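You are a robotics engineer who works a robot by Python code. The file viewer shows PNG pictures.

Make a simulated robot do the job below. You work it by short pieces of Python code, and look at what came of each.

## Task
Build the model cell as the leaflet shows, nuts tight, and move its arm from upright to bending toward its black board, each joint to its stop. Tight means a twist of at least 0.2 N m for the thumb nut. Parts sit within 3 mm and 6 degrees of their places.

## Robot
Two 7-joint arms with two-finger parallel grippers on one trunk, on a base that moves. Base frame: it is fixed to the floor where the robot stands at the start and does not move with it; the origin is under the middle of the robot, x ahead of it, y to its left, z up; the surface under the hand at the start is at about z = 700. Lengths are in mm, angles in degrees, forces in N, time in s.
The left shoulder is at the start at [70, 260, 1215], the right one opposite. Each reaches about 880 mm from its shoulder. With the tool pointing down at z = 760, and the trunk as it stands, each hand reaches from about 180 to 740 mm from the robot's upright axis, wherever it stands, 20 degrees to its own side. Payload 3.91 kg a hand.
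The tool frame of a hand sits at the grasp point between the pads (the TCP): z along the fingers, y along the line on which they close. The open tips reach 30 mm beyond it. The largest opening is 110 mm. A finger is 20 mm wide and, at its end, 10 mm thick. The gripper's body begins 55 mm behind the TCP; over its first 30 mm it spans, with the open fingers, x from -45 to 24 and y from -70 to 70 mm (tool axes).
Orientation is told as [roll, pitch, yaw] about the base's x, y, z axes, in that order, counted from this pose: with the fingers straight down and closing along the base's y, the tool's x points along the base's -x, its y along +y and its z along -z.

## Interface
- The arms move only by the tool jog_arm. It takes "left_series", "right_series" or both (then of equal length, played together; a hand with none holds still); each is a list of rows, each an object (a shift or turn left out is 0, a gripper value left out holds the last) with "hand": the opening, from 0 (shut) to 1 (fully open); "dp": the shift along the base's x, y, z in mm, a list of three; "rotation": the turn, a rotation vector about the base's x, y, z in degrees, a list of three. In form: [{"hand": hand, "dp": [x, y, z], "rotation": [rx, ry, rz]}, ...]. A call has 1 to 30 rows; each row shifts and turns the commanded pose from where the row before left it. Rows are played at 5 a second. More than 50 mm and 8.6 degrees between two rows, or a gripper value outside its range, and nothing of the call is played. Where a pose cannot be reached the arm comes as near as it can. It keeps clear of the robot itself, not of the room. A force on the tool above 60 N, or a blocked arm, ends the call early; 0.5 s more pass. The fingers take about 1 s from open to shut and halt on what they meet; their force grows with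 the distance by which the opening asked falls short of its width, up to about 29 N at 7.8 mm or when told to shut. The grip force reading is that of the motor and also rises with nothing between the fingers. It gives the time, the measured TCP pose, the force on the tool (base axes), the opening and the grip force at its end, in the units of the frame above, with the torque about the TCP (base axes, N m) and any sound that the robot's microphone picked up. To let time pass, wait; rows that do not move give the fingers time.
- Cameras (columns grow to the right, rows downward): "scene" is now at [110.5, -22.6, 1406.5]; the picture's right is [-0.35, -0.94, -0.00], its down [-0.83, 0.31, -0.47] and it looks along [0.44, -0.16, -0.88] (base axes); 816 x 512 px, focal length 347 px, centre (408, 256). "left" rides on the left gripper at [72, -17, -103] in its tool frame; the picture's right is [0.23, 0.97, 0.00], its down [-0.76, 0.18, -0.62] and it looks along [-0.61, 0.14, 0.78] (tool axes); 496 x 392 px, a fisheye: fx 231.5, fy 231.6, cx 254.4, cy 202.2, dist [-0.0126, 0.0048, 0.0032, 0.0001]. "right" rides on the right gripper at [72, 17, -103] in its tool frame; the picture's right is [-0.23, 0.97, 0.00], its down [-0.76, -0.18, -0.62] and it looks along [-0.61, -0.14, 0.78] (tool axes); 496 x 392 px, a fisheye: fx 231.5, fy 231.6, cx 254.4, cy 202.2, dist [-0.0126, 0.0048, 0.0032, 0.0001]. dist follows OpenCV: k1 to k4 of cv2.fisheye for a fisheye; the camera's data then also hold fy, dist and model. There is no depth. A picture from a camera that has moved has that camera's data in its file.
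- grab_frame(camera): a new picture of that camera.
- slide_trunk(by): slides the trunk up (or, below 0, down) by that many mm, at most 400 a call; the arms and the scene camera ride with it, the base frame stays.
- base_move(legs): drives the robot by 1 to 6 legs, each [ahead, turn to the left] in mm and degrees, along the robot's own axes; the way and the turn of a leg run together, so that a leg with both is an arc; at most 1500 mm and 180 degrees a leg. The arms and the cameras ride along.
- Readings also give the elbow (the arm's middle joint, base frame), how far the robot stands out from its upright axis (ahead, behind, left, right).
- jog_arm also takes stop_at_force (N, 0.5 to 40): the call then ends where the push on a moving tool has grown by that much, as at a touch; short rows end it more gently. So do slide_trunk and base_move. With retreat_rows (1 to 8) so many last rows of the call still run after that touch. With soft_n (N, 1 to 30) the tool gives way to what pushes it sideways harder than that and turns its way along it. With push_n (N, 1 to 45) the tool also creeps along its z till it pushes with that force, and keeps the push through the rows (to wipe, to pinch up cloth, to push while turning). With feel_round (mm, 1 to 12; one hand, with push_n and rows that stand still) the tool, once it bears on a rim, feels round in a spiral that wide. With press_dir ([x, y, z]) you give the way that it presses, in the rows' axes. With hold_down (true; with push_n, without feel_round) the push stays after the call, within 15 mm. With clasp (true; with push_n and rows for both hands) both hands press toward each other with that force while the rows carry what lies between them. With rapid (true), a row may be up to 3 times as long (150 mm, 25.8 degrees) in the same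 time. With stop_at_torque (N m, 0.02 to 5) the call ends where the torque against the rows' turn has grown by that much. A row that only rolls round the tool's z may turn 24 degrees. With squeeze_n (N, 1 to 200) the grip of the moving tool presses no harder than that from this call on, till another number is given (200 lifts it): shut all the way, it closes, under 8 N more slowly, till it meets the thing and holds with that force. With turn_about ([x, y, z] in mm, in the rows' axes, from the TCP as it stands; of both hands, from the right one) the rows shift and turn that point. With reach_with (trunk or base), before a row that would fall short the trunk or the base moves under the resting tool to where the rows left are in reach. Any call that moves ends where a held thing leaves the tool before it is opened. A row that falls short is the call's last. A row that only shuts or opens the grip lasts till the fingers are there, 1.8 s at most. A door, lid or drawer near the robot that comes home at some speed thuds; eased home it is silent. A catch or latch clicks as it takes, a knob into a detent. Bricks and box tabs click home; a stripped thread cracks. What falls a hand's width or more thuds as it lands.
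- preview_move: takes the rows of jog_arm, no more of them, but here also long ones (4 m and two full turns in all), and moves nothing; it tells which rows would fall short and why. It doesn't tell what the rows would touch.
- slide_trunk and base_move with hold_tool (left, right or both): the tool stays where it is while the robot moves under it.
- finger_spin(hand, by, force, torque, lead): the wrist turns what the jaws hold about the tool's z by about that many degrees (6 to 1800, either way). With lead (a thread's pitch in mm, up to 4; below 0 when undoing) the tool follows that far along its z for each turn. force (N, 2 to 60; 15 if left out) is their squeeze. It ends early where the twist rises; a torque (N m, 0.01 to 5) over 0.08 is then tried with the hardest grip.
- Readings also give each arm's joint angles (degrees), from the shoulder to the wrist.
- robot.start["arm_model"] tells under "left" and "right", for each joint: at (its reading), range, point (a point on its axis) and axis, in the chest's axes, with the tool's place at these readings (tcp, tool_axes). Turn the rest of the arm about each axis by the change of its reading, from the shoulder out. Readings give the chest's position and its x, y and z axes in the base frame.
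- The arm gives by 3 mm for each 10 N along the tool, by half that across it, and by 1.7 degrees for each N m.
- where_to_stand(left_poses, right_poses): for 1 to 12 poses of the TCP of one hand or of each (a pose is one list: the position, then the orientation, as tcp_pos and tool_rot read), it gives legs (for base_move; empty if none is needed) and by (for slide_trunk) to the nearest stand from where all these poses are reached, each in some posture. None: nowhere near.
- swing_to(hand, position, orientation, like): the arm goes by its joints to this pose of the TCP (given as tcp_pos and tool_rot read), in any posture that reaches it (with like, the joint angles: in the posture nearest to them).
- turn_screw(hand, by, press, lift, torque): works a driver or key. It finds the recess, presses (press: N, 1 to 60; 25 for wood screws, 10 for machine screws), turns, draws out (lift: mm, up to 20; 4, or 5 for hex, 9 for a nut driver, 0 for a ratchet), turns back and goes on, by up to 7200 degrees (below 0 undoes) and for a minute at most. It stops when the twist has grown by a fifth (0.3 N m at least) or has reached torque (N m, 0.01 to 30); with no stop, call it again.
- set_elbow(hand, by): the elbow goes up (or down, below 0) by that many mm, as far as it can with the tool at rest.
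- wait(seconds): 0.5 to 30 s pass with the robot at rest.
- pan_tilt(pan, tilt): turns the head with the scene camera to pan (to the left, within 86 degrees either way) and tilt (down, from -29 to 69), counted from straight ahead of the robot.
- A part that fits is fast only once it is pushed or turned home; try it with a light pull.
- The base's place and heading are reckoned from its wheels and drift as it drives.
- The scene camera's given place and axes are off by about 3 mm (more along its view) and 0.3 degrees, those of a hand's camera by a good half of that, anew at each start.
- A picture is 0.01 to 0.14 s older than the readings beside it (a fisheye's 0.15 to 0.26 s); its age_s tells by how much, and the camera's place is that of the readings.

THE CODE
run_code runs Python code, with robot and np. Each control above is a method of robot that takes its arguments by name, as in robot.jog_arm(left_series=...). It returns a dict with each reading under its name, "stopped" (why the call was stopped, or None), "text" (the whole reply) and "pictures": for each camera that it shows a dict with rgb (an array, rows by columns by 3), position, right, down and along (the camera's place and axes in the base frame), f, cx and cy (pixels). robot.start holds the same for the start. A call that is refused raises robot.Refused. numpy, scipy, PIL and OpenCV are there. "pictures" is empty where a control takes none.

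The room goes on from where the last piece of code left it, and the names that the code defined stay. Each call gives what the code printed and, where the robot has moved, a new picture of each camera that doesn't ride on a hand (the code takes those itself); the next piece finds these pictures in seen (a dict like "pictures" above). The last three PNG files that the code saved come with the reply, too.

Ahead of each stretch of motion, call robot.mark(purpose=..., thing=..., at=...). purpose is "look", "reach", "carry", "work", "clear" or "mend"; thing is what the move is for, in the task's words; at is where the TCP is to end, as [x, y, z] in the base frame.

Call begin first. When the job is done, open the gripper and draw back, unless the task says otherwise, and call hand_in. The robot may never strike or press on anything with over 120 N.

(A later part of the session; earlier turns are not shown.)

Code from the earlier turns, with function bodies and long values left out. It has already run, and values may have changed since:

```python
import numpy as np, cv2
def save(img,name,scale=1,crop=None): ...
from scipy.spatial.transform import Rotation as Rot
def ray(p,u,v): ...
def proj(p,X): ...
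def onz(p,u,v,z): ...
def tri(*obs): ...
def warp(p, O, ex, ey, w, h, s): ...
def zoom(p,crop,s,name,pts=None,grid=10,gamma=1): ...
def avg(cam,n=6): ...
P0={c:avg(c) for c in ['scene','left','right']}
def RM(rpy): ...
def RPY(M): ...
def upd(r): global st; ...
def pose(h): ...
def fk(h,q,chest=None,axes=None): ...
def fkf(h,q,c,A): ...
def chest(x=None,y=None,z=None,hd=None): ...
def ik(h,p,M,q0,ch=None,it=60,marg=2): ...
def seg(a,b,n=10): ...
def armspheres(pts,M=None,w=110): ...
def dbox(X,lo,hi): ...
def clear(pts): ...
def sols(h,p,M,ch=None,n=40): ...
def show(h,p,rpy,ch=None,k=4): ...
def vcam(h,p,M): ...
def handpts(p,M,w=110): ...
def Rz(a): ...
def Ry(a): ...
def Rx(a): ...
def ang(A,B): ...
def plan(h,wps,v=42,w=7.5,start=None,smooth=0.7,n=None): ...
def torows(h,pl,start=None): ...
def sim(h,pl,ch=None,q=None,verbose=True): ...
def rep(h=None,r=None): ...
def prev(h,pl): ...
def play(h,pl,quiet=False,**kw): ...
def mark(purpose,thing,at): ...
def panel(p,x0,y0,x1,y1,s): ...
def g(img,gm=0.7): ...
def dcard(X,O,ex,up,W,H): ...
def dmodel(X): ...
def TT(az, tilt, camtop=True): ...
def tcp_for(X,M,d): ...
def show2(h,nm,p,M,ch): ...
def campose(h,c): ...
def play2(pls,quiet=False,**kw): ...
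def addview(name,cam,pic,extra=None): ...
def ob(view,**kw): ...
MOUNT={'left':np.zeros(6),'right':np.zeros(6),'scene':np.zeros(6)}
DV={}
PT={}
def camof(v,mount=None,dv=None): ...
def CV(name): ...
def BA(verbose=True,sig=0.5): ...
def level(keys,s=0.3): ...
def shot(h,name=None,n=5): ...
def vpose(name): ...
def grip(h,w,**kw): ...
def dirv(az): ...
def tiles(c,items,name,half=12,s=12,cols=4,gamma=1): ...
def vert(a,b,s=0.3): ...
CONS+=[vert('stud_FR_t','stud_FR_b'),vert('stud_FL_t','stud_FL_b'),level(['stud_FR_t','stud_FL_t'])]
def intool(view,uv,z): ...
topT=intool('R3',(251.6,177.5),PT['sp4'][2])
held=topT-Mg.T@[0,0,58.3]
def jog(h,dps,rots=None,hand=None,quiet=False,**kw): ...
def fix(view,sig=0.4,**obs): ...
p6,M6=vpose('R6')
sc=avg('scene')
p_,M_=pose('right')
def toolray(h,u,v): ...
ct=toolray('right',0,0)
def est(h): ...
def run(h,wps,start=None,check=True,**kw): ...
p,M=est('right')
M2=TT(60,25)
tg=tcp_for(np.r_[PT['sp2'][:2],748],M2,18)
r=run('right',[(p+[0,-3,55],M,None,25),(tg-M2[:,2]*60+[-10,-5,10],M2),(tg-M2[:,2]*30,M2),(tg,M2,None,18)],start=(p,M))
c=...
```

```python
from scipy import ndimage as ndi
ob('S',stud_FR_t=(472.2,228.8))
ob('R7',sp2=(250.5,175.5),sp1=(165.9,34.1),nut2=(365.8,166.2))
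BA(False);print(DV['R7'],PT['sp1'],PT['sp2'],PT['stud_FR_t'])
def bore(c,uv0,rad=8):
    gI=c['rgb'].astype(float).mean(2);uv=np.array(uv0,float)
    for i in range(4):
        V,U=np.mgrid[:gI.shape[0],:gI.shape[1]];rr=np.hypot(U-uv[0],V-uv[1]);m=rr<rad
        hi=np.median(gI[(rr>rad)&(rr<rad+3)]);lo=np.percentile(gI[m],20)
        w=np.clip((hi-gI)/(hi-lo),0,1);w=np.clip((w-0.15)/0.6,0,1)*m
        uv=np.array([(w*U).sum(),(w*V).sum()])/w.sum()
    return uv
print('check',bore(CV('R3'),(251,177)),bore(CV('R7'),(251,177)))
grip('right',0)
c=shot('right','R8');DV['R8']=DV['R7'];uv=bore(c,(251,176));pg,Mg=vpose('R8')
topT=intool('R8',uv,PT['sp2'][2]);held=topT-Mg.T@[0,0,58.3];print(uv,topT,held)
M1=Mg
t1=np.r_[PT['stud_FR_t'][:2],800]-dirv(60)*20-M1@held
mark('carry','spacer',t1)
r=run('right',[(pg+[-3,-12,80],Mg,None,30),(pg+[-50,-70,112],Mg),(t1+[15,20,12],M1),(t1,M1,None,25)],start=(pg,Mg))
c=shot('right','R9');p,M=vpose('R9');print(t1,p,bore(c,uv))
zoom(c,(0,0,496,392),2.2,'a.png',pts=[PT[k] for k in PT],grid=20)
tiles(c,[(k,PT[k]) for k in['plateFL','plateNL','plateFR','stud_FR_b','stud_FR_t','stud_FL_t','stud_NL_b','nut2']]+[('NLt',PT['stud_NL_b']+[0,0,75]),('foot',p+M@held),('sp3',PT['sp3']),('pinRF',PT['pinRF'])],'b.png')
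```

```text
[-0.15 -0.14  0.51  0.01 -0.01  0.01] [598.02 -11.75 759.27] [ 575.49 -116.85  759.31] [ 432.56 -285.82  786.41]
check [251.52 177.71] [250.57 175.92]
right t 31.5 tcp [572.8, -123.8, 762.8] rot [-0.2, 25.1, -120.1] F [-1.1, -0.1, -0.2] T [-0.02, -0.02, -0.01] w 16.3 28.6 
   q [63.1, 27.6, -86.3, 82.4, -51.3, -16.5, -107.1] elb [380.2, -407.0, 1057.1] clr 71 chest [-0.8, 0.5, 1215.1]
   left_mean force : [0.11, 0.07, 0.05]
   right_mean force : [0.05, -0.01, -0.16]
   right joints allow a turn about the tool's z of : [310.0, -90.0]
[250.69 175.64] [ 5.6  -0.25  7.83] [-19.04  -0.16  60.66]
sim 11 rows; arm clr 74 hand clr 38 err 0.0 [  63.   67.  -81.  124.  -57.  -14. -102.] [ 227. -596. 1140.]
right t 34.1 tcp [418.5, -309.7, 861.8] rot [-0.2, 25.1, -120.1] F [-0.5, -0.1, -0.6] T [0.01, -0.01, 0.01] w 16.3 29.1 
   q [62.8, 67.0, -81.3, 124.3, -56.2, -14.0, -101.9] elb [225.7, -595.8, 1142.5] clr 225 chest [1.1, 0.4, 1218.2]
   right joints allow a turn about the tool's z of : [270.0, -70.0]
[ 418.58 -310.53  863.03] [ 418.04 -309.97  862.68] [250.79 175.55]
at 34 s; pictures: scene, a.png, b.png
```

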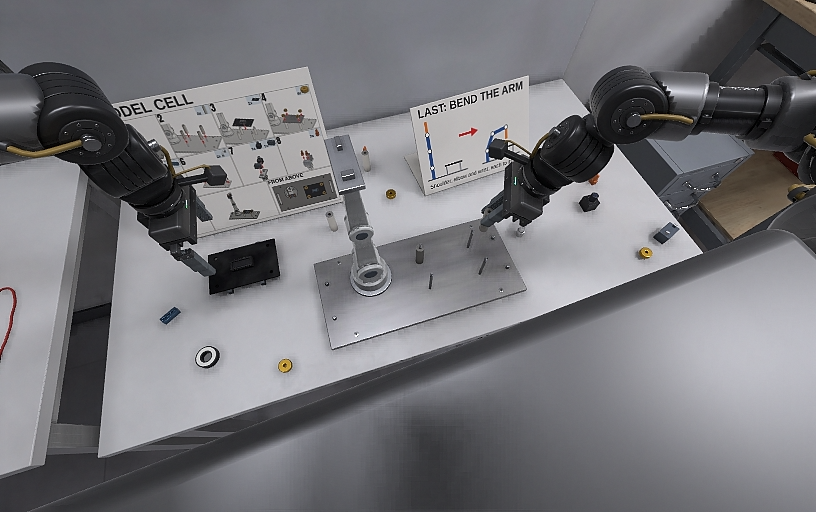

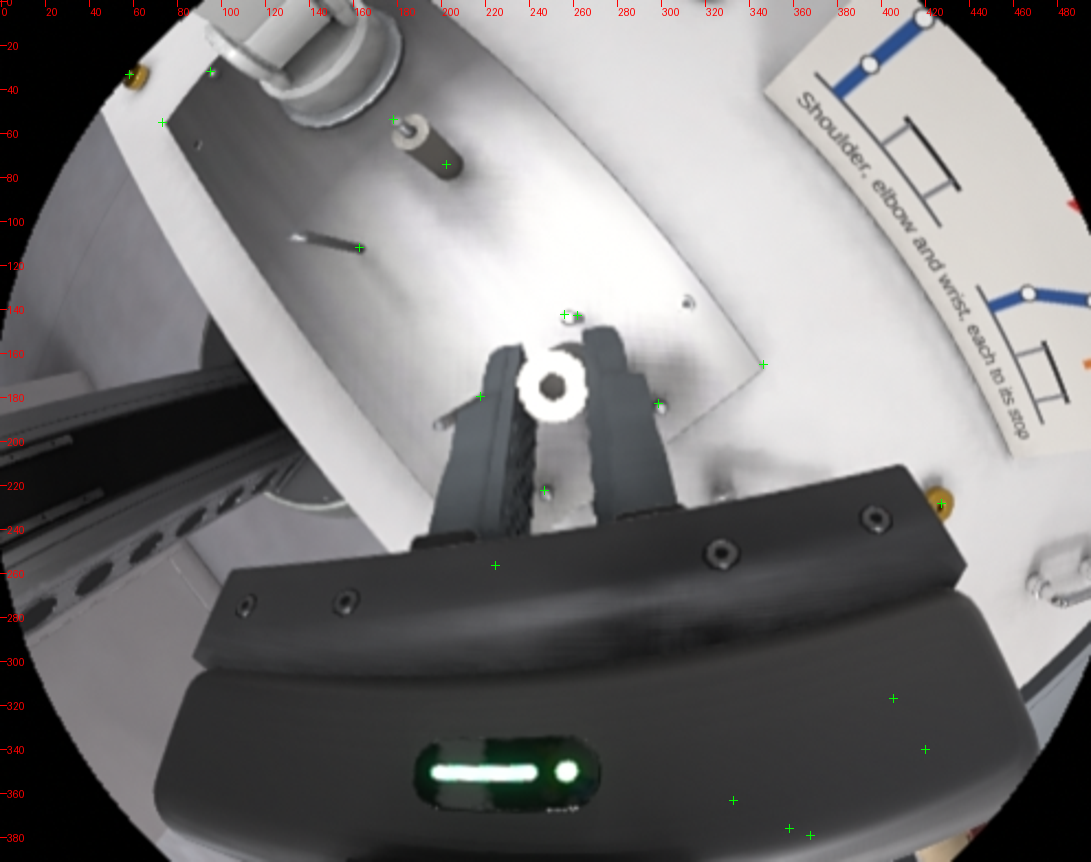

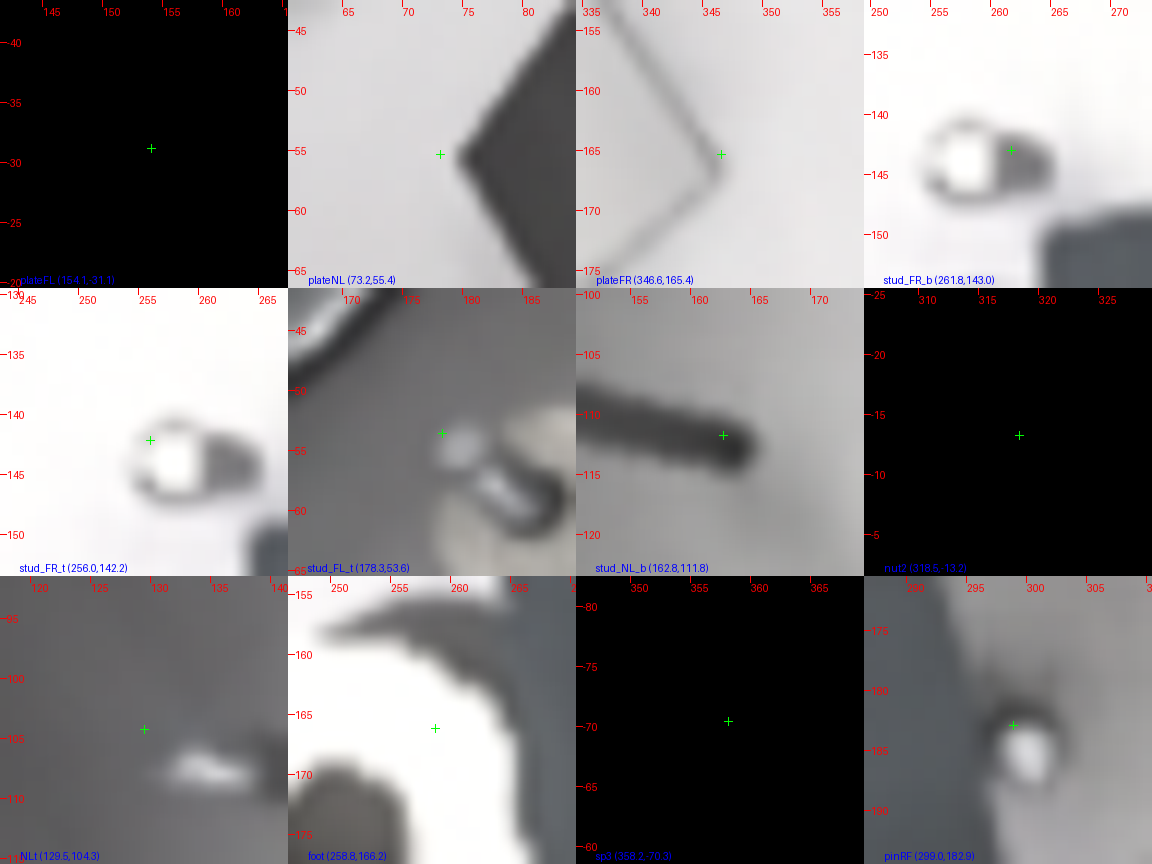

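```python
ob('R9',plateNL=(74.5,55.7),plateFR=(346.8,166.8),stud_FR_b=(263,144.1),stud_FR_t=(257.5,143.9),stud_FL_t=(179.7,54.7),stud_NL_b=(163.3,112.7),pinRF=(299.8,185.2))
BA(False);print(MOUNT,DV['R9'])
for k in PT:
    if k.startswith('stud') or k.startswith('sp'):print(k,PT[k].round(1))
DV['R8']=DV['R7'];pg,Mg=vpose('R8');topT=intool('R8',uv,PT['sp2'][2]);held=topT-Mg.T@[0,0,58]
p,M=vpose('R9');sx=onz(CV('R9'),257.7,143.9,780);print(p+M@held,sx)
d=np.r_[sx[:2],791]-(p+M@held)
mark('carry','spacer',p+d+[0,0,-79])
jog('right',[d*0.55,d*0.35,d*0.1],quiet=True)
r=jog('right',[[0,0,-3]]*6+[[0,0,-5]]*11+[[0,0,-2]]*4,stop_at_force=6)
p_,M_=est('right');print('foot',p_+M_@held)
```

```text
{'left': array([ 2.54, -0.41, -1.84,  0.11, -0.02, -0.04]), 'right': array([-0.36,  0.14,  1.52,  0.02, -0.01,  0.25]), 'scene': array([ 0.52, -2.56,  2.15, -0.12, -0.06,  0.05])} [ 0.16  1.02  0.27  0.08 -0.01  0.07]
stud_NR_b [ 363.  -282.6  711. ]
stud_FR_b [ 432.8 -286.1  711.1]
stud_NL_b [ 368.9 -166.2  711.1]
stud_FL_b [ 439.1 -170.   711. ]
sp1 [598.1 -11.7 759. ]
sp2 [ 575.6 -116.9  759.1]
sp3 [ 748.2 -141.2  759.1]
sp4 [ 439.3 -683.   759.1]
stud_FR_t [ 432.7 -286.1  785.9]
stud_FL_t [ 439.  -170.   785.7]
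[ 422.24 -301.24  800.02] [ 432.56 -286.07  780.  ]
right t 39.5 tcp [427.1, -293.3, 774.8] rot [0.0, 25.1, -120.1] F [-0.8, 0.1, 5.0] T [0.0, 0.02, 0.02] w 16.3 29.5 
   q [52.5, 60.3, -83.6, 112.7, -45.4, -18.6, -113.1] elb [243.8, -572.6, 1089.5] clr 209 chest [-0.2, 0.4, 1217.8]
   right joints allow a turn about the tool's z of : [290.0, -60.0]
foot [ 431.64 -286.15  712.56]
at 40 s; pictures: scene
```

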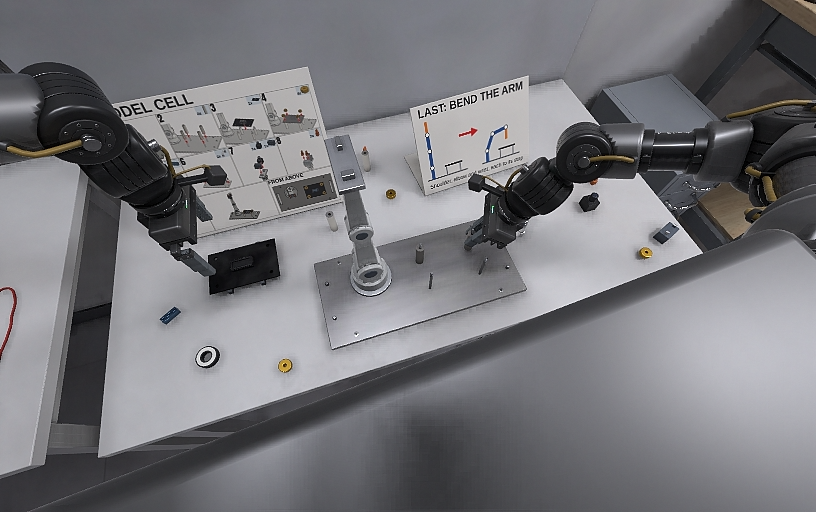

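```python
p,M=est('right')
mark('clear','spacer',p+[0,0,60])
grip('right',36)
M2=TT(72,40);tg=tcp_for(np.r_[PT['sp1'][:2],746],M2,17)
mark('reach','spacer',tg)
r=run('right',[(p+[0,-3,60],M,None,25),([535,-185,858],TT(68,33)),(tg-M2[:,2]*55,M2),(tg,M2,None,20)],start=(p,M))
if r:
    c=shot('right','R10');print(tg,vpose('R10')[0])
    zoom(c,(0,0,496,300),2.6,'a.png',pts=[PT[k] for k in PT],grid=20)
```

```text
right t 40.7 tcp [427.3, -293.5, 774.7] rot [-0.1, 25.2, -120.3] F [-1.1, -0.3, -0.5] T [0.0, 0.02, -0.03] w 35.6 0.0 
   q [52.5, 60.3, -83.6, 112.7, -45.5, -18.5, -113.0] elb [243.8, -572.6, 1089.5] clr 210 chest [0.3, 0.1, 1217.7]
   left_mean force : [0.1, 0.01, 0.01]
   right_mean force : [0.0, 0.02, 0.43]
   right joints allow a turn about the tool's z of : [290.0, -60.0]
sim 15 rows; arm clr 58 hand clr 21 err 0.0 [  59.   18.  -83.   69.  -40.   -4. -126.] [ 388. -349. 1030.]
right t 44.1 tcp [595.0, -21.3, 756.0] rot [-0.2, 39.8, -108.1] F [-0.2, 0.0, 0.0] T [0.0, 0.01, -0.01] w 35.6 0.1 
   q [58.4, 17.7, -82.5, 68.2, -40.3, -4.7, -126.8] elb [385.0, -343.9, 1028.5] clr 58 chest [0.1, 0.6, 1216.6]
   right joints allow a turn about the tool's z of : [330.0, -90.0]
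[594.72 -22.12 759.02] [594.   -21.09 757.02]
at 44 s; pictures: scene, a.png
```

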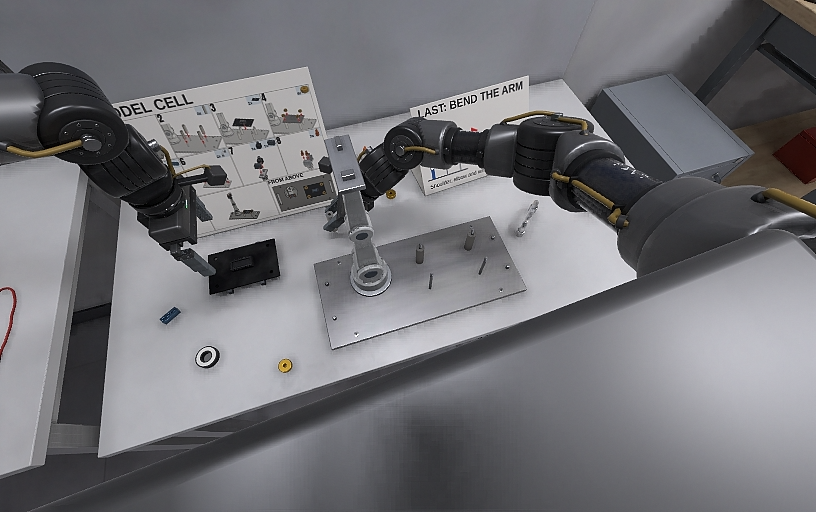

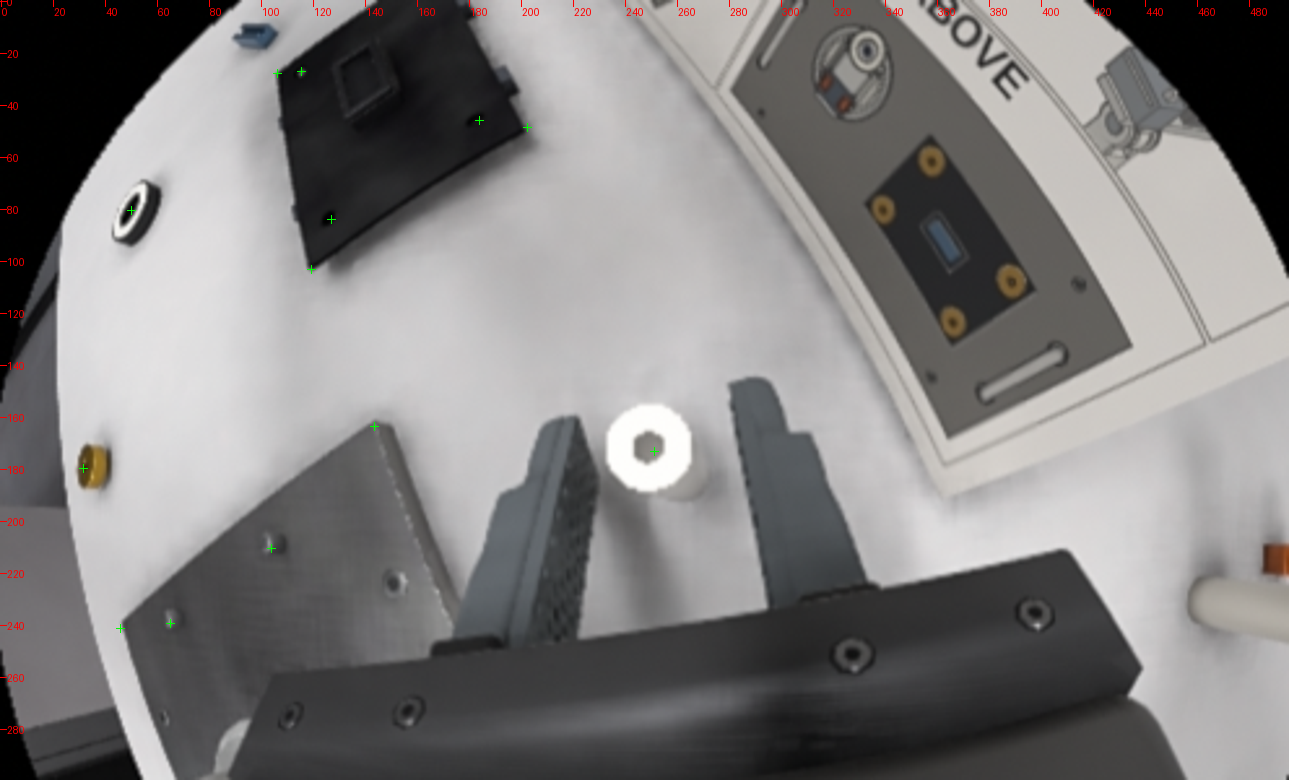

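```python
c10=c
tiles(c,[(k,PT[k]) for k in['plateFL','plateNL','pinLF','pinLN','nut1','bFR','bNR','bNL']],'c.png')
uv0=bore(c,(249,171.5));ob('R10',sp1=uv0)
grip('right',0)
c=shot('right','R11');uv=bore(c,uv0);pg,Mg=vpose('R11');print(uv0,uv)
topT=intool('R11',uv,PT['sp1'][2]);held=topT-Mg.T@[0,0,58];print(topT,held)
M1=Rz(-17)@Mg
t1=np.r_[PT['stud_NR_b'][:2],800]-dirv(55)*24-M1@held
mark('carry','spacer',t1)
r=run('right',[(pg+[-3,-30,70],Mg,None,30),([545,-170,868],Rz(-5)@Mg),(t1+[35,30,16],M1),(t1,M1,None,25)],start=(pg,Mg))
c=shot('right','R12');p,M=vpose('R12');print(t1,p,bore(c,uv))
zoom(c,(0,0,496,392),2.2,'a.png',pts=[PT[k] for k in PT],grid=20)
tiles(c,[(k,PT[k]) for k in['plateNL','plateFR','stud_FR_t','stud_FL_t','stud_NL_b','stud_NR_b']]+[('NLt',PT['stud_NL_b']+[0,0,75]),('NRt',PT['stud_NR_b']+[0,0,75]),('foot',p+M@held),('pinRF',PT['pinRF'])],'b.png')
```

```text
right t 44.8 tcp [595.1, -21.2, 755.8] rot [-0.2, 39.8, -108.1] F [-0.9, 0.1, 0.3] T [-0.02, 0.01, 0.0] w 16.2 28.8 
   q [58.4, 17.6, -82.5, 68.1, -40.2, -4.6, -126.8] elb [385.0, -343.9, 1028.5] clr 58 chest [0.1, 0.5, 1216.6]
   left_mean force : [-0.14, 0.09, -0.33]
   right_mean force : [0.04, -0.14, -0.17]
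   right joints allow a turn about the tool's z of : [330.0, -90.0]
[249.04 171.49] [249.51 173.69]
[ 9.13 -0.    4.66] [-27.97   0.24  49.24]
sim 15 rows; arm clr 59 hand clr 24 err 0.0 [  38.   82.  -77.  134.  -23.  -17. -118.] [ 126. -630. 1156.]
right t 48.5 tcp [345.8, -310.7, 856.0] rot [0.1, 39.9, -124.7] F [0.2, -1.0, 0.0] T [0.01, -0.03, 0.02] w 16.2 28.7 
   q [38.2, 81.7, -77.9, 133.4, -22.8, -16.6, -119.0] elb [128.9, -629.4, 1152.0] clr 263 chest [-0.1, 0.2, 1218.1]
   right joints allow a turn about the tool's z of : [290.0, -50.0]
[ 343.54 -310.5   855.74] [ 345.55 -311.    856.1 ] [249.38 173.59]
at 48 s; pictures: scene, c.png, a.png, b.png
```

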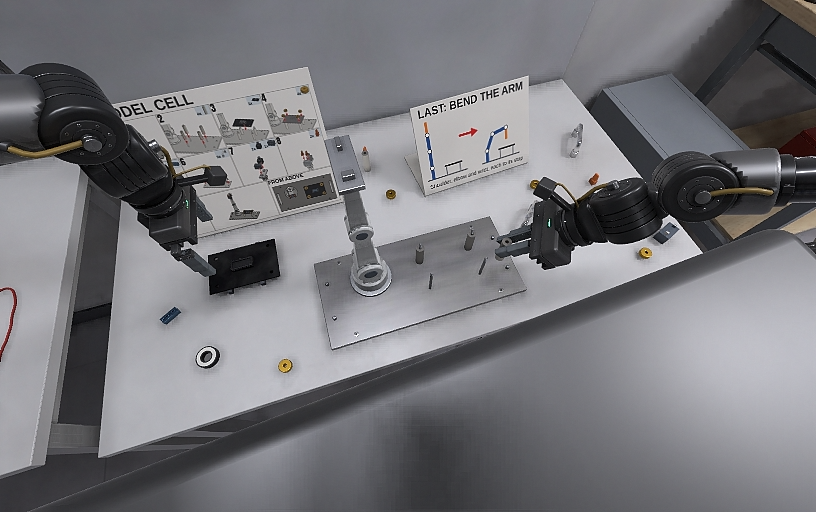

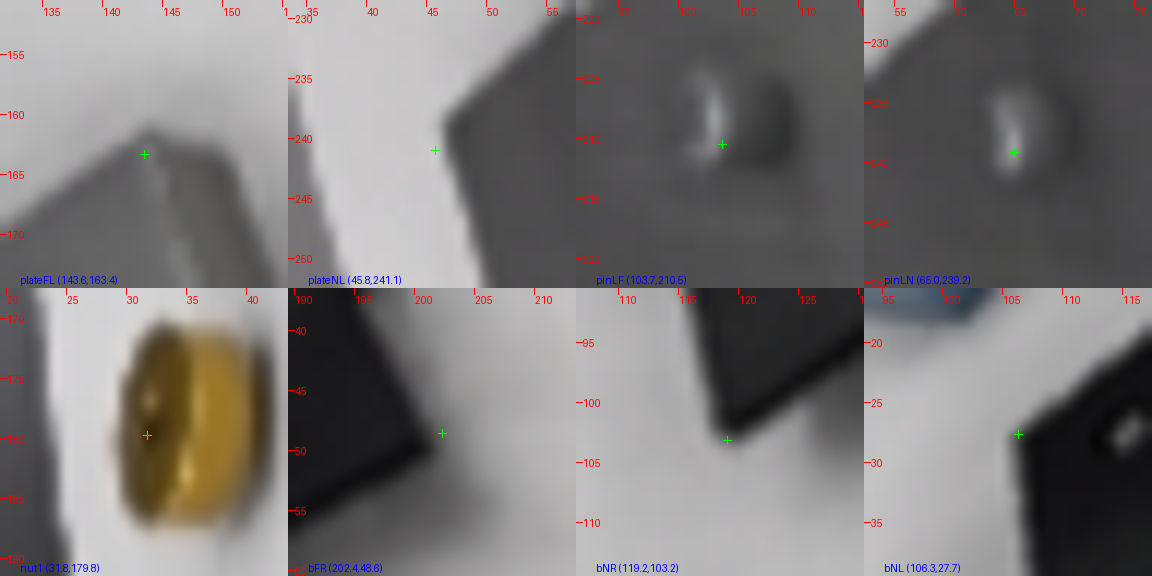

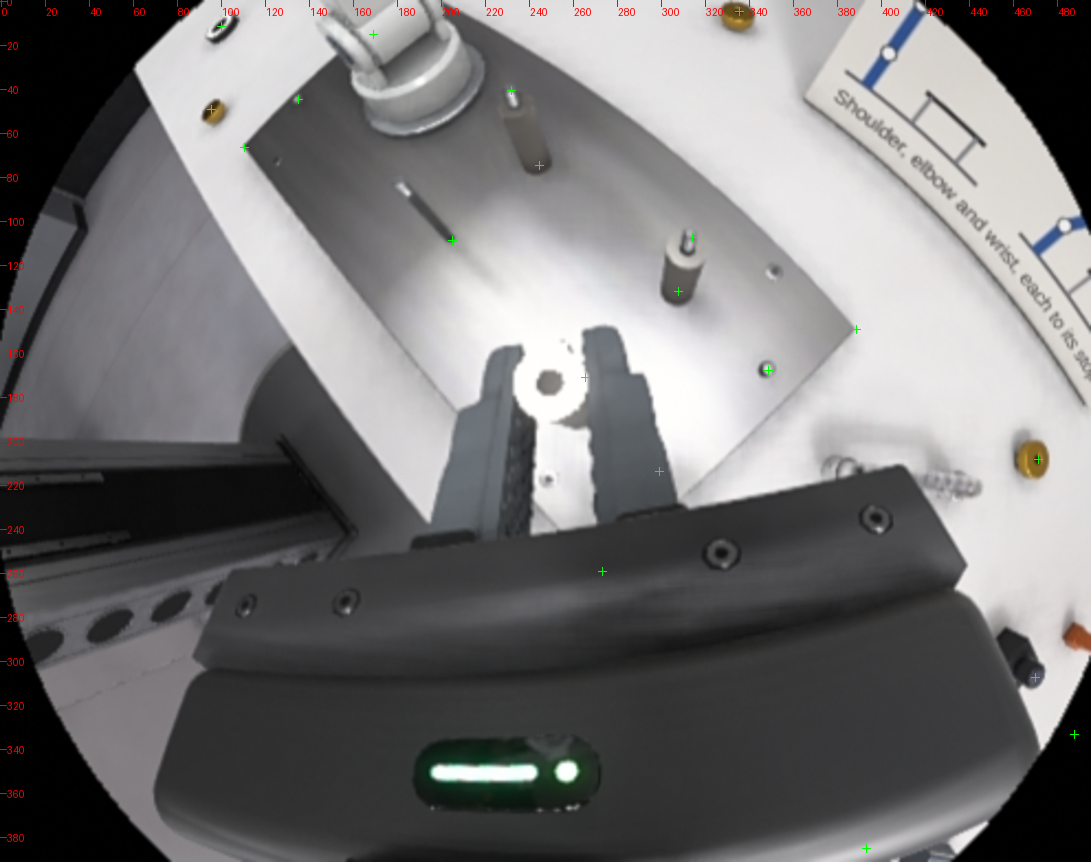

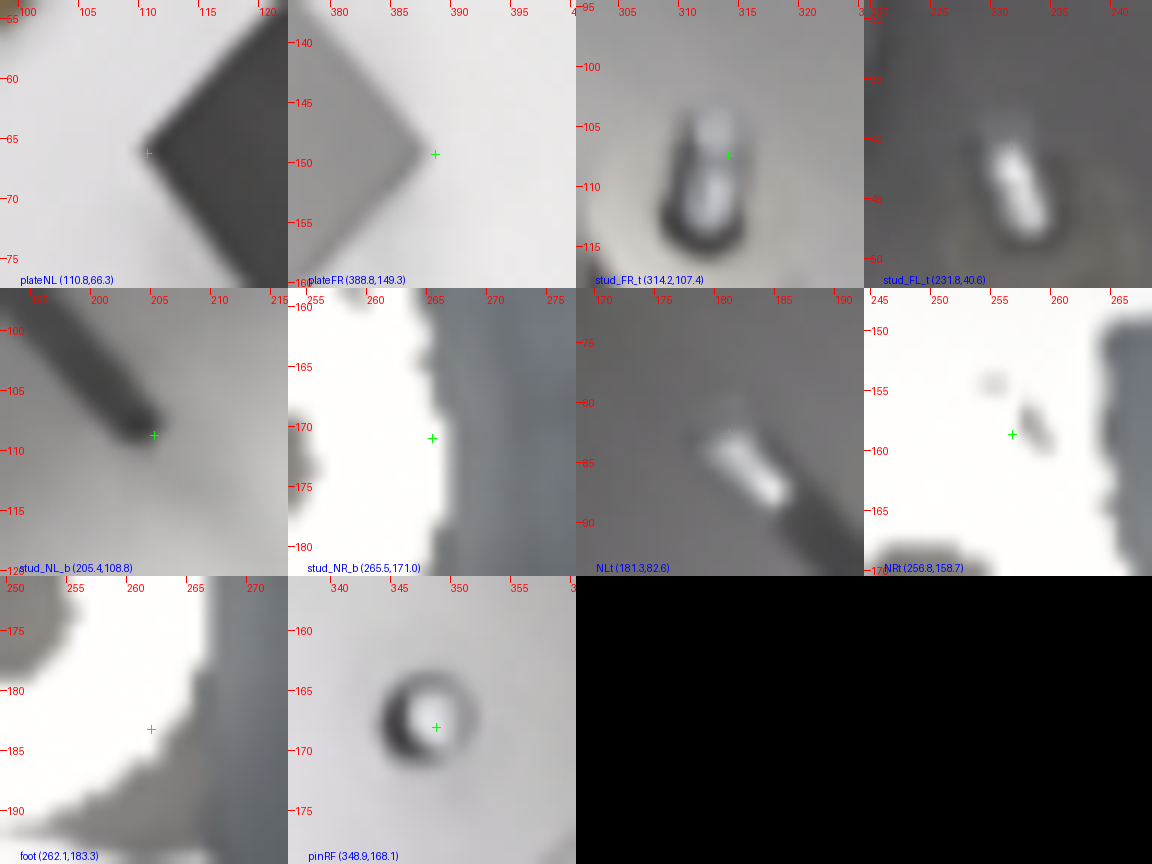

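```python
ob('R10',plateFL=(144,161.3),plateNL=(46.3,238.7),pinLF=(101.8,208.3),pinLN=(64,237.2),nut1=(32.1,178.8),bFR=(201,48.5),bNR=(119.3,102.3),bNL=(105.8,27.6))
ob('R12',plateNL=(109.9,66.0),plateFR=(388.1,149.2),stud_FR_t=(313,105.5),stud_FL_t=(231.3,39),stud_NL_b=(203.9,107.4),pinRF=(348.3,167.3))
def rect(a,b,c,d,s=0.15):
    def f(D):
        A,B,C,E=[D[k][:2] for k in(a,b,c,d)];u=B-A;v=C-A
        return np.r_[(A+E-B-C)/s,u@v/np.linalg.norm(v)/s]
    return f
CONS+=[rect('stud_NR_b','stud_FR_b','stud_NL_b','stud_FL_b'),rect('plateNR','plateFR','plateNL','plateFL',0.4),rect('hNR','hFR','hNL','hFL')]
BA()
for k in PT:
    if k.startswith('stud') or k.startswith('sp') or k.startswith('pin'):print(k,PT[k].round(1))
DV['R11']=DV['R10'];pg,Mg=vpose('R11');topT=intool('R11',uv,PT['sp1'][2]);held=topT-Mg.T@[0,0,58]
p,M=vpose('R12');print(p+M@held,p+M@topT)
zoom(CV('R12'),(225,140,285,205),14,'a.png',pts=[p+M@held+9*dirv(a) for a in range(0,360,20)]+[p+M@topT+9*dirv(a) for a in range(0,360,20)]+[PT['stud_NR_b']+[0,0,75]],gamma=2)
```

```text
mount {'left': array([ 2.6 ,  0.02, -2.31,  0.11, -0.03, -0.01]), 'right': array([-0.2 ,  0.24,  0.58,  0.01, -0.01,  0.25]), 'scene': array([-0.51, -2.8 ,  1.28, -0.13, -0.01,  0.05])}
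S [ 0.22 -0.04  0.01  0.01  0.02 -0.01] rms 0.22 []
L [-0.27 -0.09  0.87 -0.01  0.01 -0.01] rms 0.31 []
R [ 0.34  0.26  0.34 -0.08 -0.03  0.08] rms 0.28 []
L1 [-0.54  0.03 -0.08 -0.    0.03  0.03] rms 0.11 []
L2 [ 0.19 -0.06 -0.43  0.02 -0.04 -0.03] rms 0.21 []
R1 [-0.22 -0.36 -0.79 -0.09  0.02 -0.37] rms 0.52 [('plateFL', [-0.7, -1.1])]
R2 [ 0.57 -0.35 -0.11 -0.   -0.   -0.  ] rms 0.11 []
R4 [ 0.19  0.02 -0.13 -0.02 -0.01 -0.  ] rms 0.12 []
R5 [-0.52  0.88 -0.36  0.04  0.05  0.05] rms 0.22 []
R7 [-0.41 -0.04  0.5   0.02 -0.01  0.04] rms 0.13 []
R9 [ 0.21  1.4   0.39  0.09 -0.01  0.04] rms 0.18 []
R10 [ 0.22 -0.98  0.57  0.    0.04  0.06] rms 0.26 []
R12 [ 0.04 -0.69 -0.77 -0.07 -0.04  0.  ] rms 0.35 []
stud_NR_b [ 362.5 -282.1  711.5]
stud_FR_b [ 432.8 -286.   711.6]
stud_NL_b [ 368.9 -165.8  711.6]
stud_FL_b [ 439.1 -169.7  711.5]
pinRN [ 354.6 -345.4  718. ]
pinRF [ 433.9 -350.4  717.9]
pinLN [375.   44.6 718.7]
pinLF [454.2  40.4 718.5]
sp1 [597.6 -11.7 760.1]
sp2 [ 575.3 -116.9  760.1]
sp3 [ 747.5 -140.8  760.1]
sp4 [ 439.  -683.1  760.2]
stud_FR_t [ 432.7 -285.9  786.9]
stud_FL_t [ 439.1 -169.8  786.7]
[ 351.22 -304.07  800.07] [ 351.06 -303.87  858.07]
at 48 s; pictures: a.png
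```

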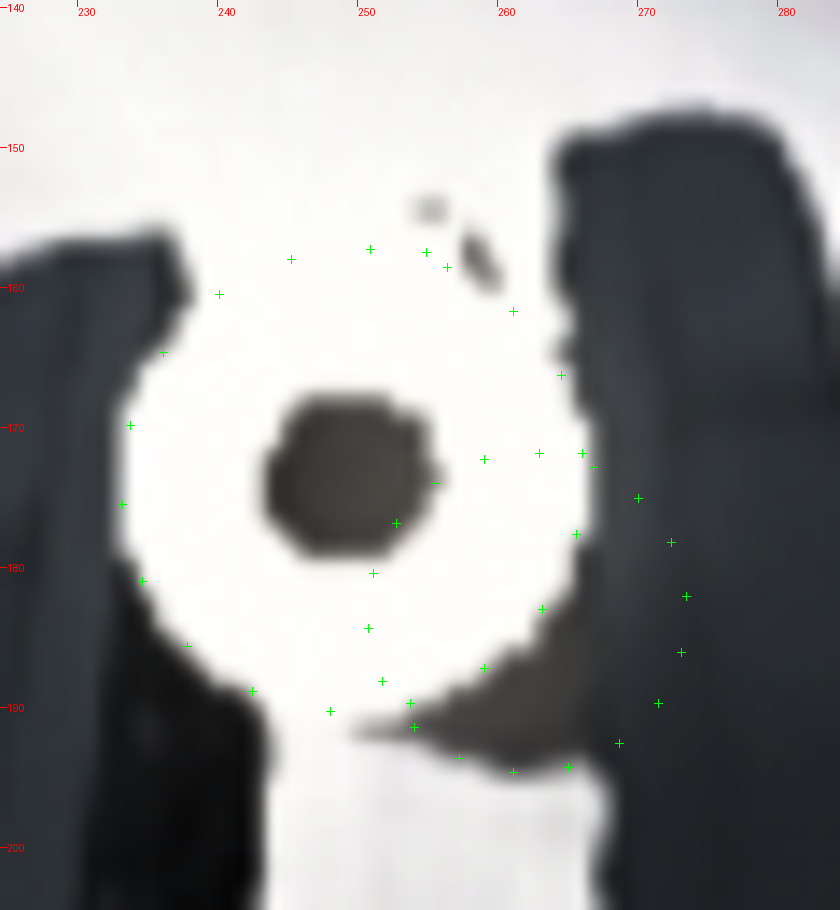

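```python
sx=onz(CV('R12'),255.6,157.2,786.5);print(sx);sx=(sx+PT['stud_NR_b'])/2
def insert_spacer(sx,p,M,held):
    d=np.r_[sx[:2],791]-(p+M@held)
    mark('carry','spacer',p+d+[0,0,-79])
    jog('right',[d*0.55,d*0.35,d*0.1],quiet=True)
    r=jog('right',[[0,0,-3]]*6+[[0,0,-5]]*11+[[0,0,-2]]*4,stop_at_force=6)
    p_,M_=est('right');f=p_+M_@held;print('foot',f);return f
f=insert_spacer(sx,p,M,held)
```

```text
[ 363.1  -282.29  786.5 ]
right t 54.4 tcp [358.4, -289.1, 768.6] rot [0.0, 39.9, -124.6] F [0.7, -0.3, -0.8] T [0.02, 0.0, -0.01] w 16.2 29.0 
   q [32.7, 70.8, -82.9, 121.3, -13.6, -17.8, -128.2] elb [154.0, -604.7, 1094.1] clr 232 chest [-0.3, 0.2, 1217.8]
STOPPED stopped in row 21 (right hand): the force on the tool changed by as much as was asked; the commanded pose now lies on the row's line, as far along as the tool got
   right joints allow a turn about the tool's z of : [300.0, -40.0]
   stopped in row 21 (right hand) : the force on the tool changed by as much as was asked; the commanded pose now lies on the row's line, as far along as the tool got
foot [ 363.26 -282.33  713.92]
at 54 s; pictures: scene
```

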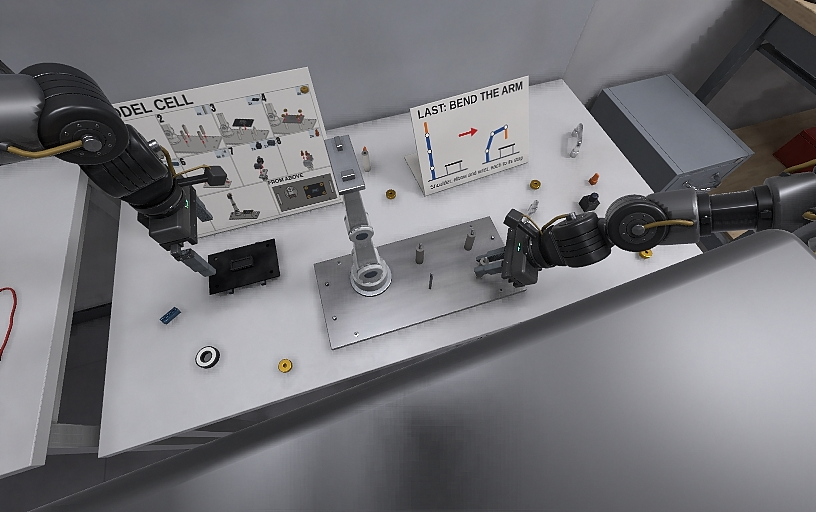

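```python
p,M=est('right')
mark('clear','spacer',p+[0,0,60])
grip('right',36)
M2=TT(10,45);tg=tcp_for(np.r_[PT['sp3'][:2],747],M2,17)
mark('reach','spacer',tg)
r=run('right',[(p+[-2,-4,70],M,None,25),([470,-215,870],TT(38,42)),([610,-160,850],TT(20,45)),(tg-M2[:,2]*55,M2),(tg,M2,None,20)],start=(p,M))
if r:
    c=shot('right','R13');print(tg,vpose('R13')[0])
    zoom(c,(0,0,496,300),2.6,'a.png',pts=[PT[k] for k in PT],grid=20)
    zoom(c,(200,40,310,210),6,'b.png')
```

```text
right t 55.2 tcp [358.5, -289.2, 768.4] rot [0.1, 39.9, -124.6] F [-0.3, -0.6, -0.2] T [-0.02, 0.01, -0.02] w 36.1 0.1 
   q [32.7, 70.7, -82.9, 121.2, -13.6, -17.8, -128.3] elb [154.0, -604.7, 1094.1] clr 231 chest [-0.2, 0.2, 1217.9]
   left_mean force : [0.18, 0.15, -0.05]
   right_mean force : [-0.06, 0.09, 0.33]
   right joints allow a turn about the tool's z of : [300.0, -40.0]
sim 17 rows; arm clr 52 hand clr 24 err 0.0 [ 57.  17. -80.  57. -19. -34. -94.] [ 383. -340. 1019.]
right t 59.0 tcp [736.4, -143.1, 758.4] rot [0.1, 45.1, -170.2] F [-0.8, -0.6, 0.0] T [-0.01, 0.02, 0.0] w 36.1 0.0 
   q [56.3, 16.7, -79.4, 57.1, -18.8, -34.3, -94.8] elb [382.6, -339.7, 1017.3] clr 54 chest [1.8, 0.3, 1218.4]
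   right joints allow a turn about the tool's z of : [200.0, -140.0]
[ 735.63 -142.85  759.02] [ 735.99 -142.74  758.45]
at 59 s; pictures: scene, a.png, b.png
```

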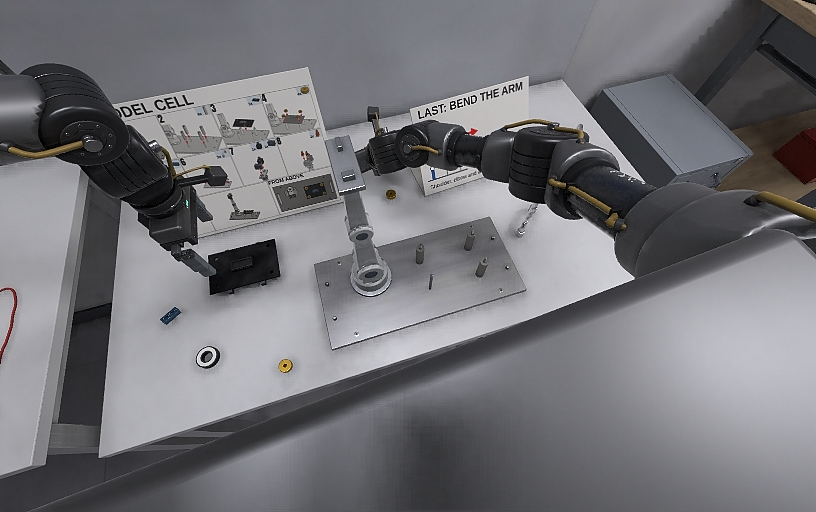

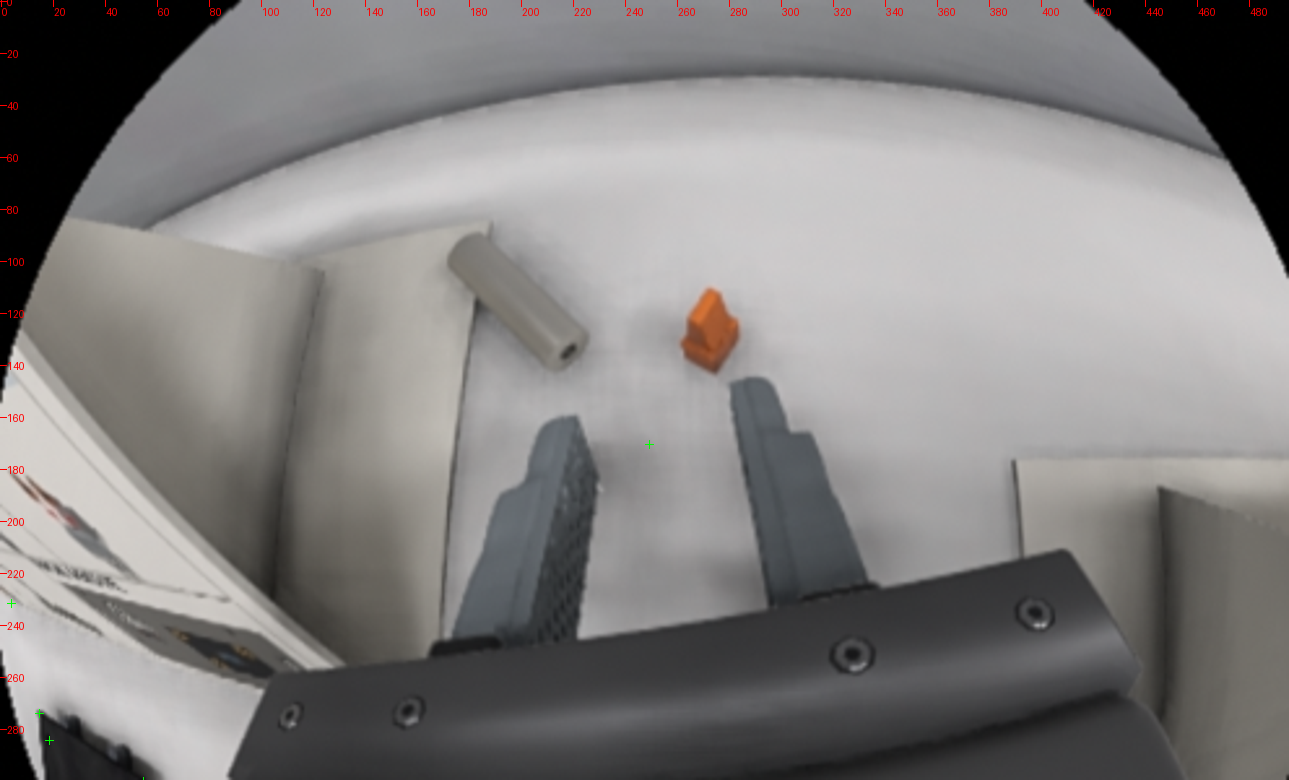

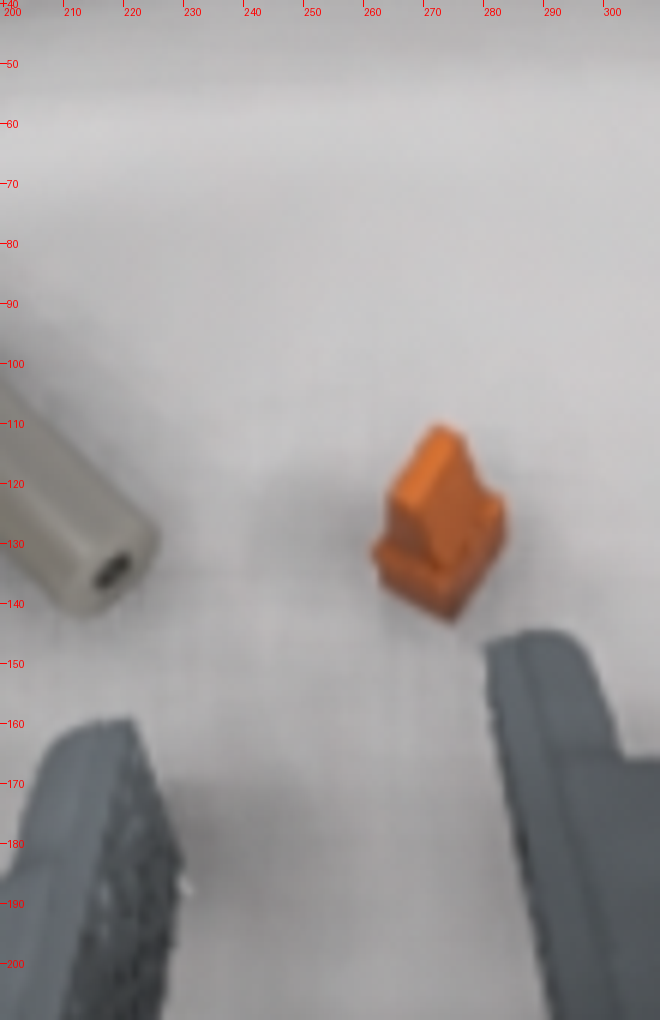

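```python
c=CV('R13')
zoom(c,(160,75,300,160),9,'a.png')
print('old foot from R7/R10')
tiles(CV('R7'),[('sp3',np.r_[PT['sp3'][:2],700])],'b.png',half=20,s=10)
tiles(CV('R10'),[('sp3',np.r_[PT['sp3'][:2],700])],'c.png',half=25,s=10)
print(onz(c,218.2,134.3,709),onz(c,180,97,711),onz(c,273,128,712))
```

```text
old foot from R7/R10
[ 792.81 -104.39  709.  ] [836.24 -63.91 711.  ] [ 793.67 -150.54  712.  ]
at 59 s; pictures: a.png, b.png, c.png
```

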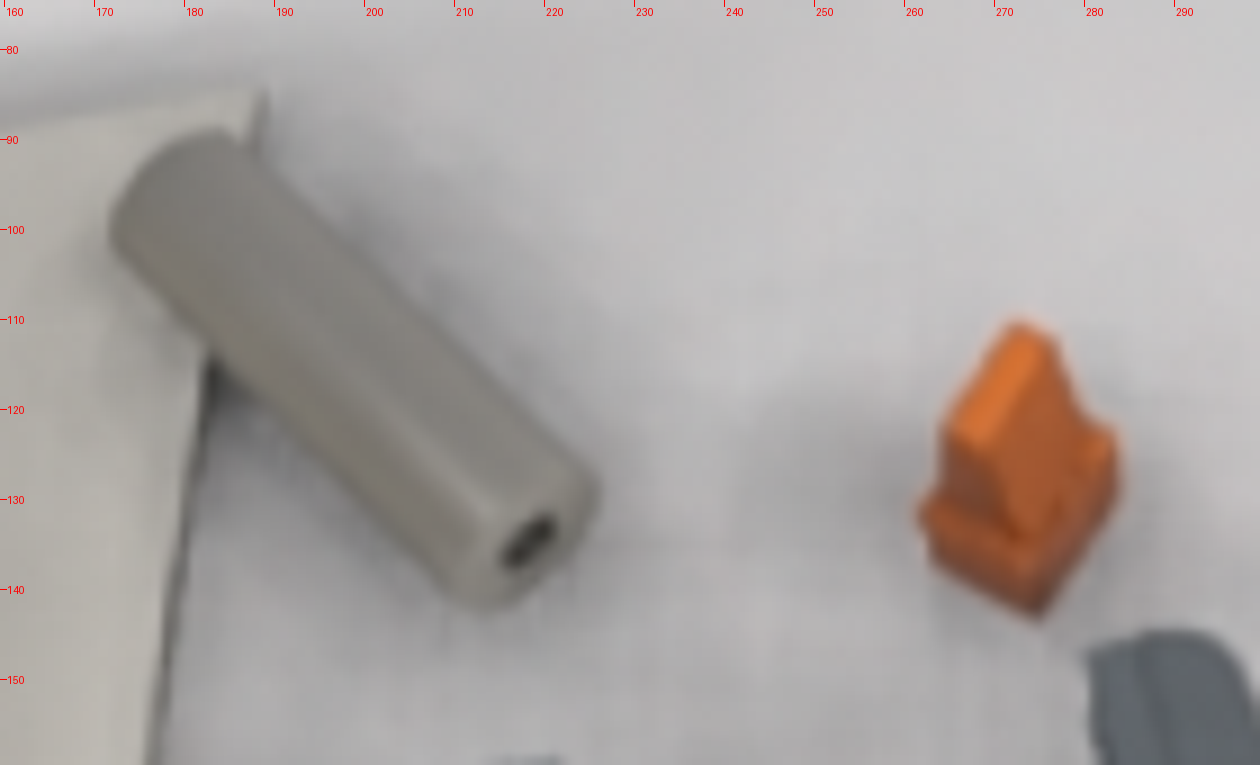

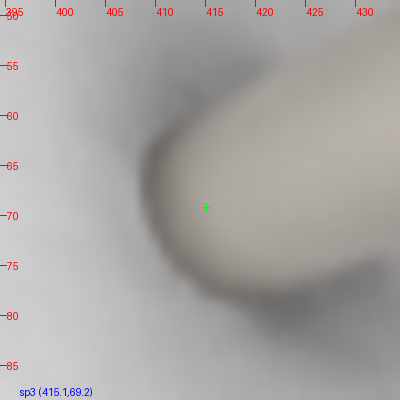

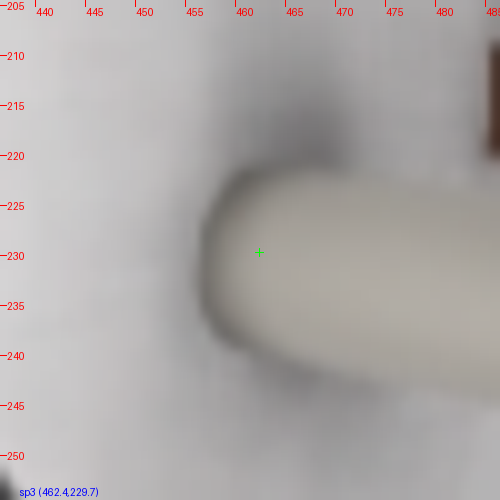

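```python
ct=toolray('right',0,0)
def onplane(c,u,v,n,d):
    r=ray(c,u,v);n=np.array(n,float);return c['position']+r*(d-n@c['position'])/(n@r)
print('finger front face',[onplane(ct,*uv,[1,0,0],10).round(1) for uv in[(280,147),(297,147),(303,166),(311,166),(333,225),(296,232)]])
c=CV('R13')
for z in (730,735,740):print(z,[onz(c,*uv,z).round(1) for uv in[(273,110),(276.5,112.5),(268.5,124),(264.5,121.5)]])
print('base',[onz(c,*uv,700).round(1) for uv in[(263,137),(275,143.5),(284,129)]],[onz(c,*uv,712).round(1) for uv in[(261.5,131.5),(274,137),(283.5,122.5)]])
zoom(CV('L1'),(90,0,160,40),14,'a.png',pts=[[794,-150,700],[794,-150,712],[794,-150,735]])
print(tri((c,270.5,117),(CV('S'),364,146.3)))
ax=dirv(43);G=np.array([792.8,-104.4,709])+ax*17
for bx,az,t in[(70,38,38),(90,40,36)]:
    ch=chest(x=bx);M=TT(az,t);p=tcp_for(G,M,27)
    print('hand clr',dmodel(handpts(p,M,34)).min());show('right',p.round(),M,ch,5)
    M=TT(25,90-t+2,False);show('right',tcp_for([369,-166,755],M,27).round(),M,ch,4)
```

```text
finger front face [array([10. , 19.2, 27. ]), array([10. , 29.1, 22.6]), array([10. , 28.5, -0.3]), array([10. , 32.5, -1.7]), array([ 10. ,  32.2, -44.5]), array([ 10. ,  18.3, -44.5])]
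730 [array([ 800.3, -152.3,  730. ]), array([ 798.1, -154.8,  730. ]), array([ 788.9, -148.8,  730. ]), array([ 791.1, -145.9,  730. ])]
735 [array([ 797.6, -152.7,  735. ]), array([ 795.4, -155.1,  735. ]), array([ 786.6, -149.2,  735. ]), array([ 788.7, -146.5,  735. ])]
740 [array([ 794.9, -153. ,  740. ]), array([ 792.7, -155.4,  740. ]), array([ 784.2, -149.7,  740. ]), array([ 786.3, -147.1,  740. ])]
base [array([ 791.1, -141. ,  700. ]), array([ 784.7, -151. ,  700. ]), array([ 797.7, -158.9,  700. ])] [array([ 791.1, -141.3,  712. ]), array([ 785.8, -151.2,  712. ]), array([ 798.2, -159.1,  712. ])]
(array([ 793.01, -150.85,  732.6 ]), [0.5, 0.15])
hand clr 12.420838643164311
right [ 792. -103.  730.] [   0.   38. -142.] 23
   clr 22 [ 75. -15. 144.  39.  32.  -9.   5.] [ 491. -180. 1098.]
   clr 21 [  75.    5. -141.   45.   -3.    5.  -62.] [ 499. -273. 1096.]
   clr 19 [  66.   10. -103.   42.  -23.   -0.  -96.] [ 481. -297. 1056.]
   clr 5 [  44.    1.  -18.   38.  -34.  -37. -170.] [ 424. -259.  967.]
   clr 0 [  49.    6.  -39.   37.  -37.  -26. -150.] [ 441. -280.  989.]
right [ 349. -175.  771.] [  0. -54.  25.] 23
   clr 139 [   7.   45. -100.  132.   70.  -35.    4.] [ 169. -504.  929.]
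   clr 139 [  16.   42. -115.  132.   81.  -35.    4.] [ 212. -494.  929.]
   clr 139 [-40.  18. -17. 132.  -2. -34.   3.] [ -70. -370.  922.]
   clr 139 [-36. -21.  29. 132. -61. -35.   2.] [ -49. -139.  912.]
hand clr 13.225888202326797
right [ 793. -103.  731.] [  -0.   36. -140.] 26
   clr 23 [ 77. -17. 143.  46.  35. -11.   2.] [ 512. -166. 1113.]
   clr 20 [  74.    9. -131.   51.  -11.    2.  -73.] [ 518. -296. 1098.]
   clr 15 [  64.   13.  -96.   48.  -28.   -5. -101.] [ 496. -316. 1052.]
   clr 5 [ 38. -20.  28.  52.   4. -60. 118.] [ 405. -145.  953.]
   clr -6 [  49.   10.  -48.   44.  -40.  -25. -140.] [ 460. -301.  989.]
right [ 349. -175.  770.] [ -0. -56.  25.] 23
   clr 141 [147. 145. 137. 131.  28. -28.   1.] [   2. -459.  937.]
   clr 141 [-40. -21.  29. 131. -60. -29.  -1.] [ -50. -138.  926.]
   clr 141 [-42.  23. -23. 131.   6. -28.   1.] [ -57. -395.  938.]
   clr 141 [-43.  22. -22. 131.   5. -28.   1.] [ -60. -390.  938.]
at 59 s; pictures: a.png
```

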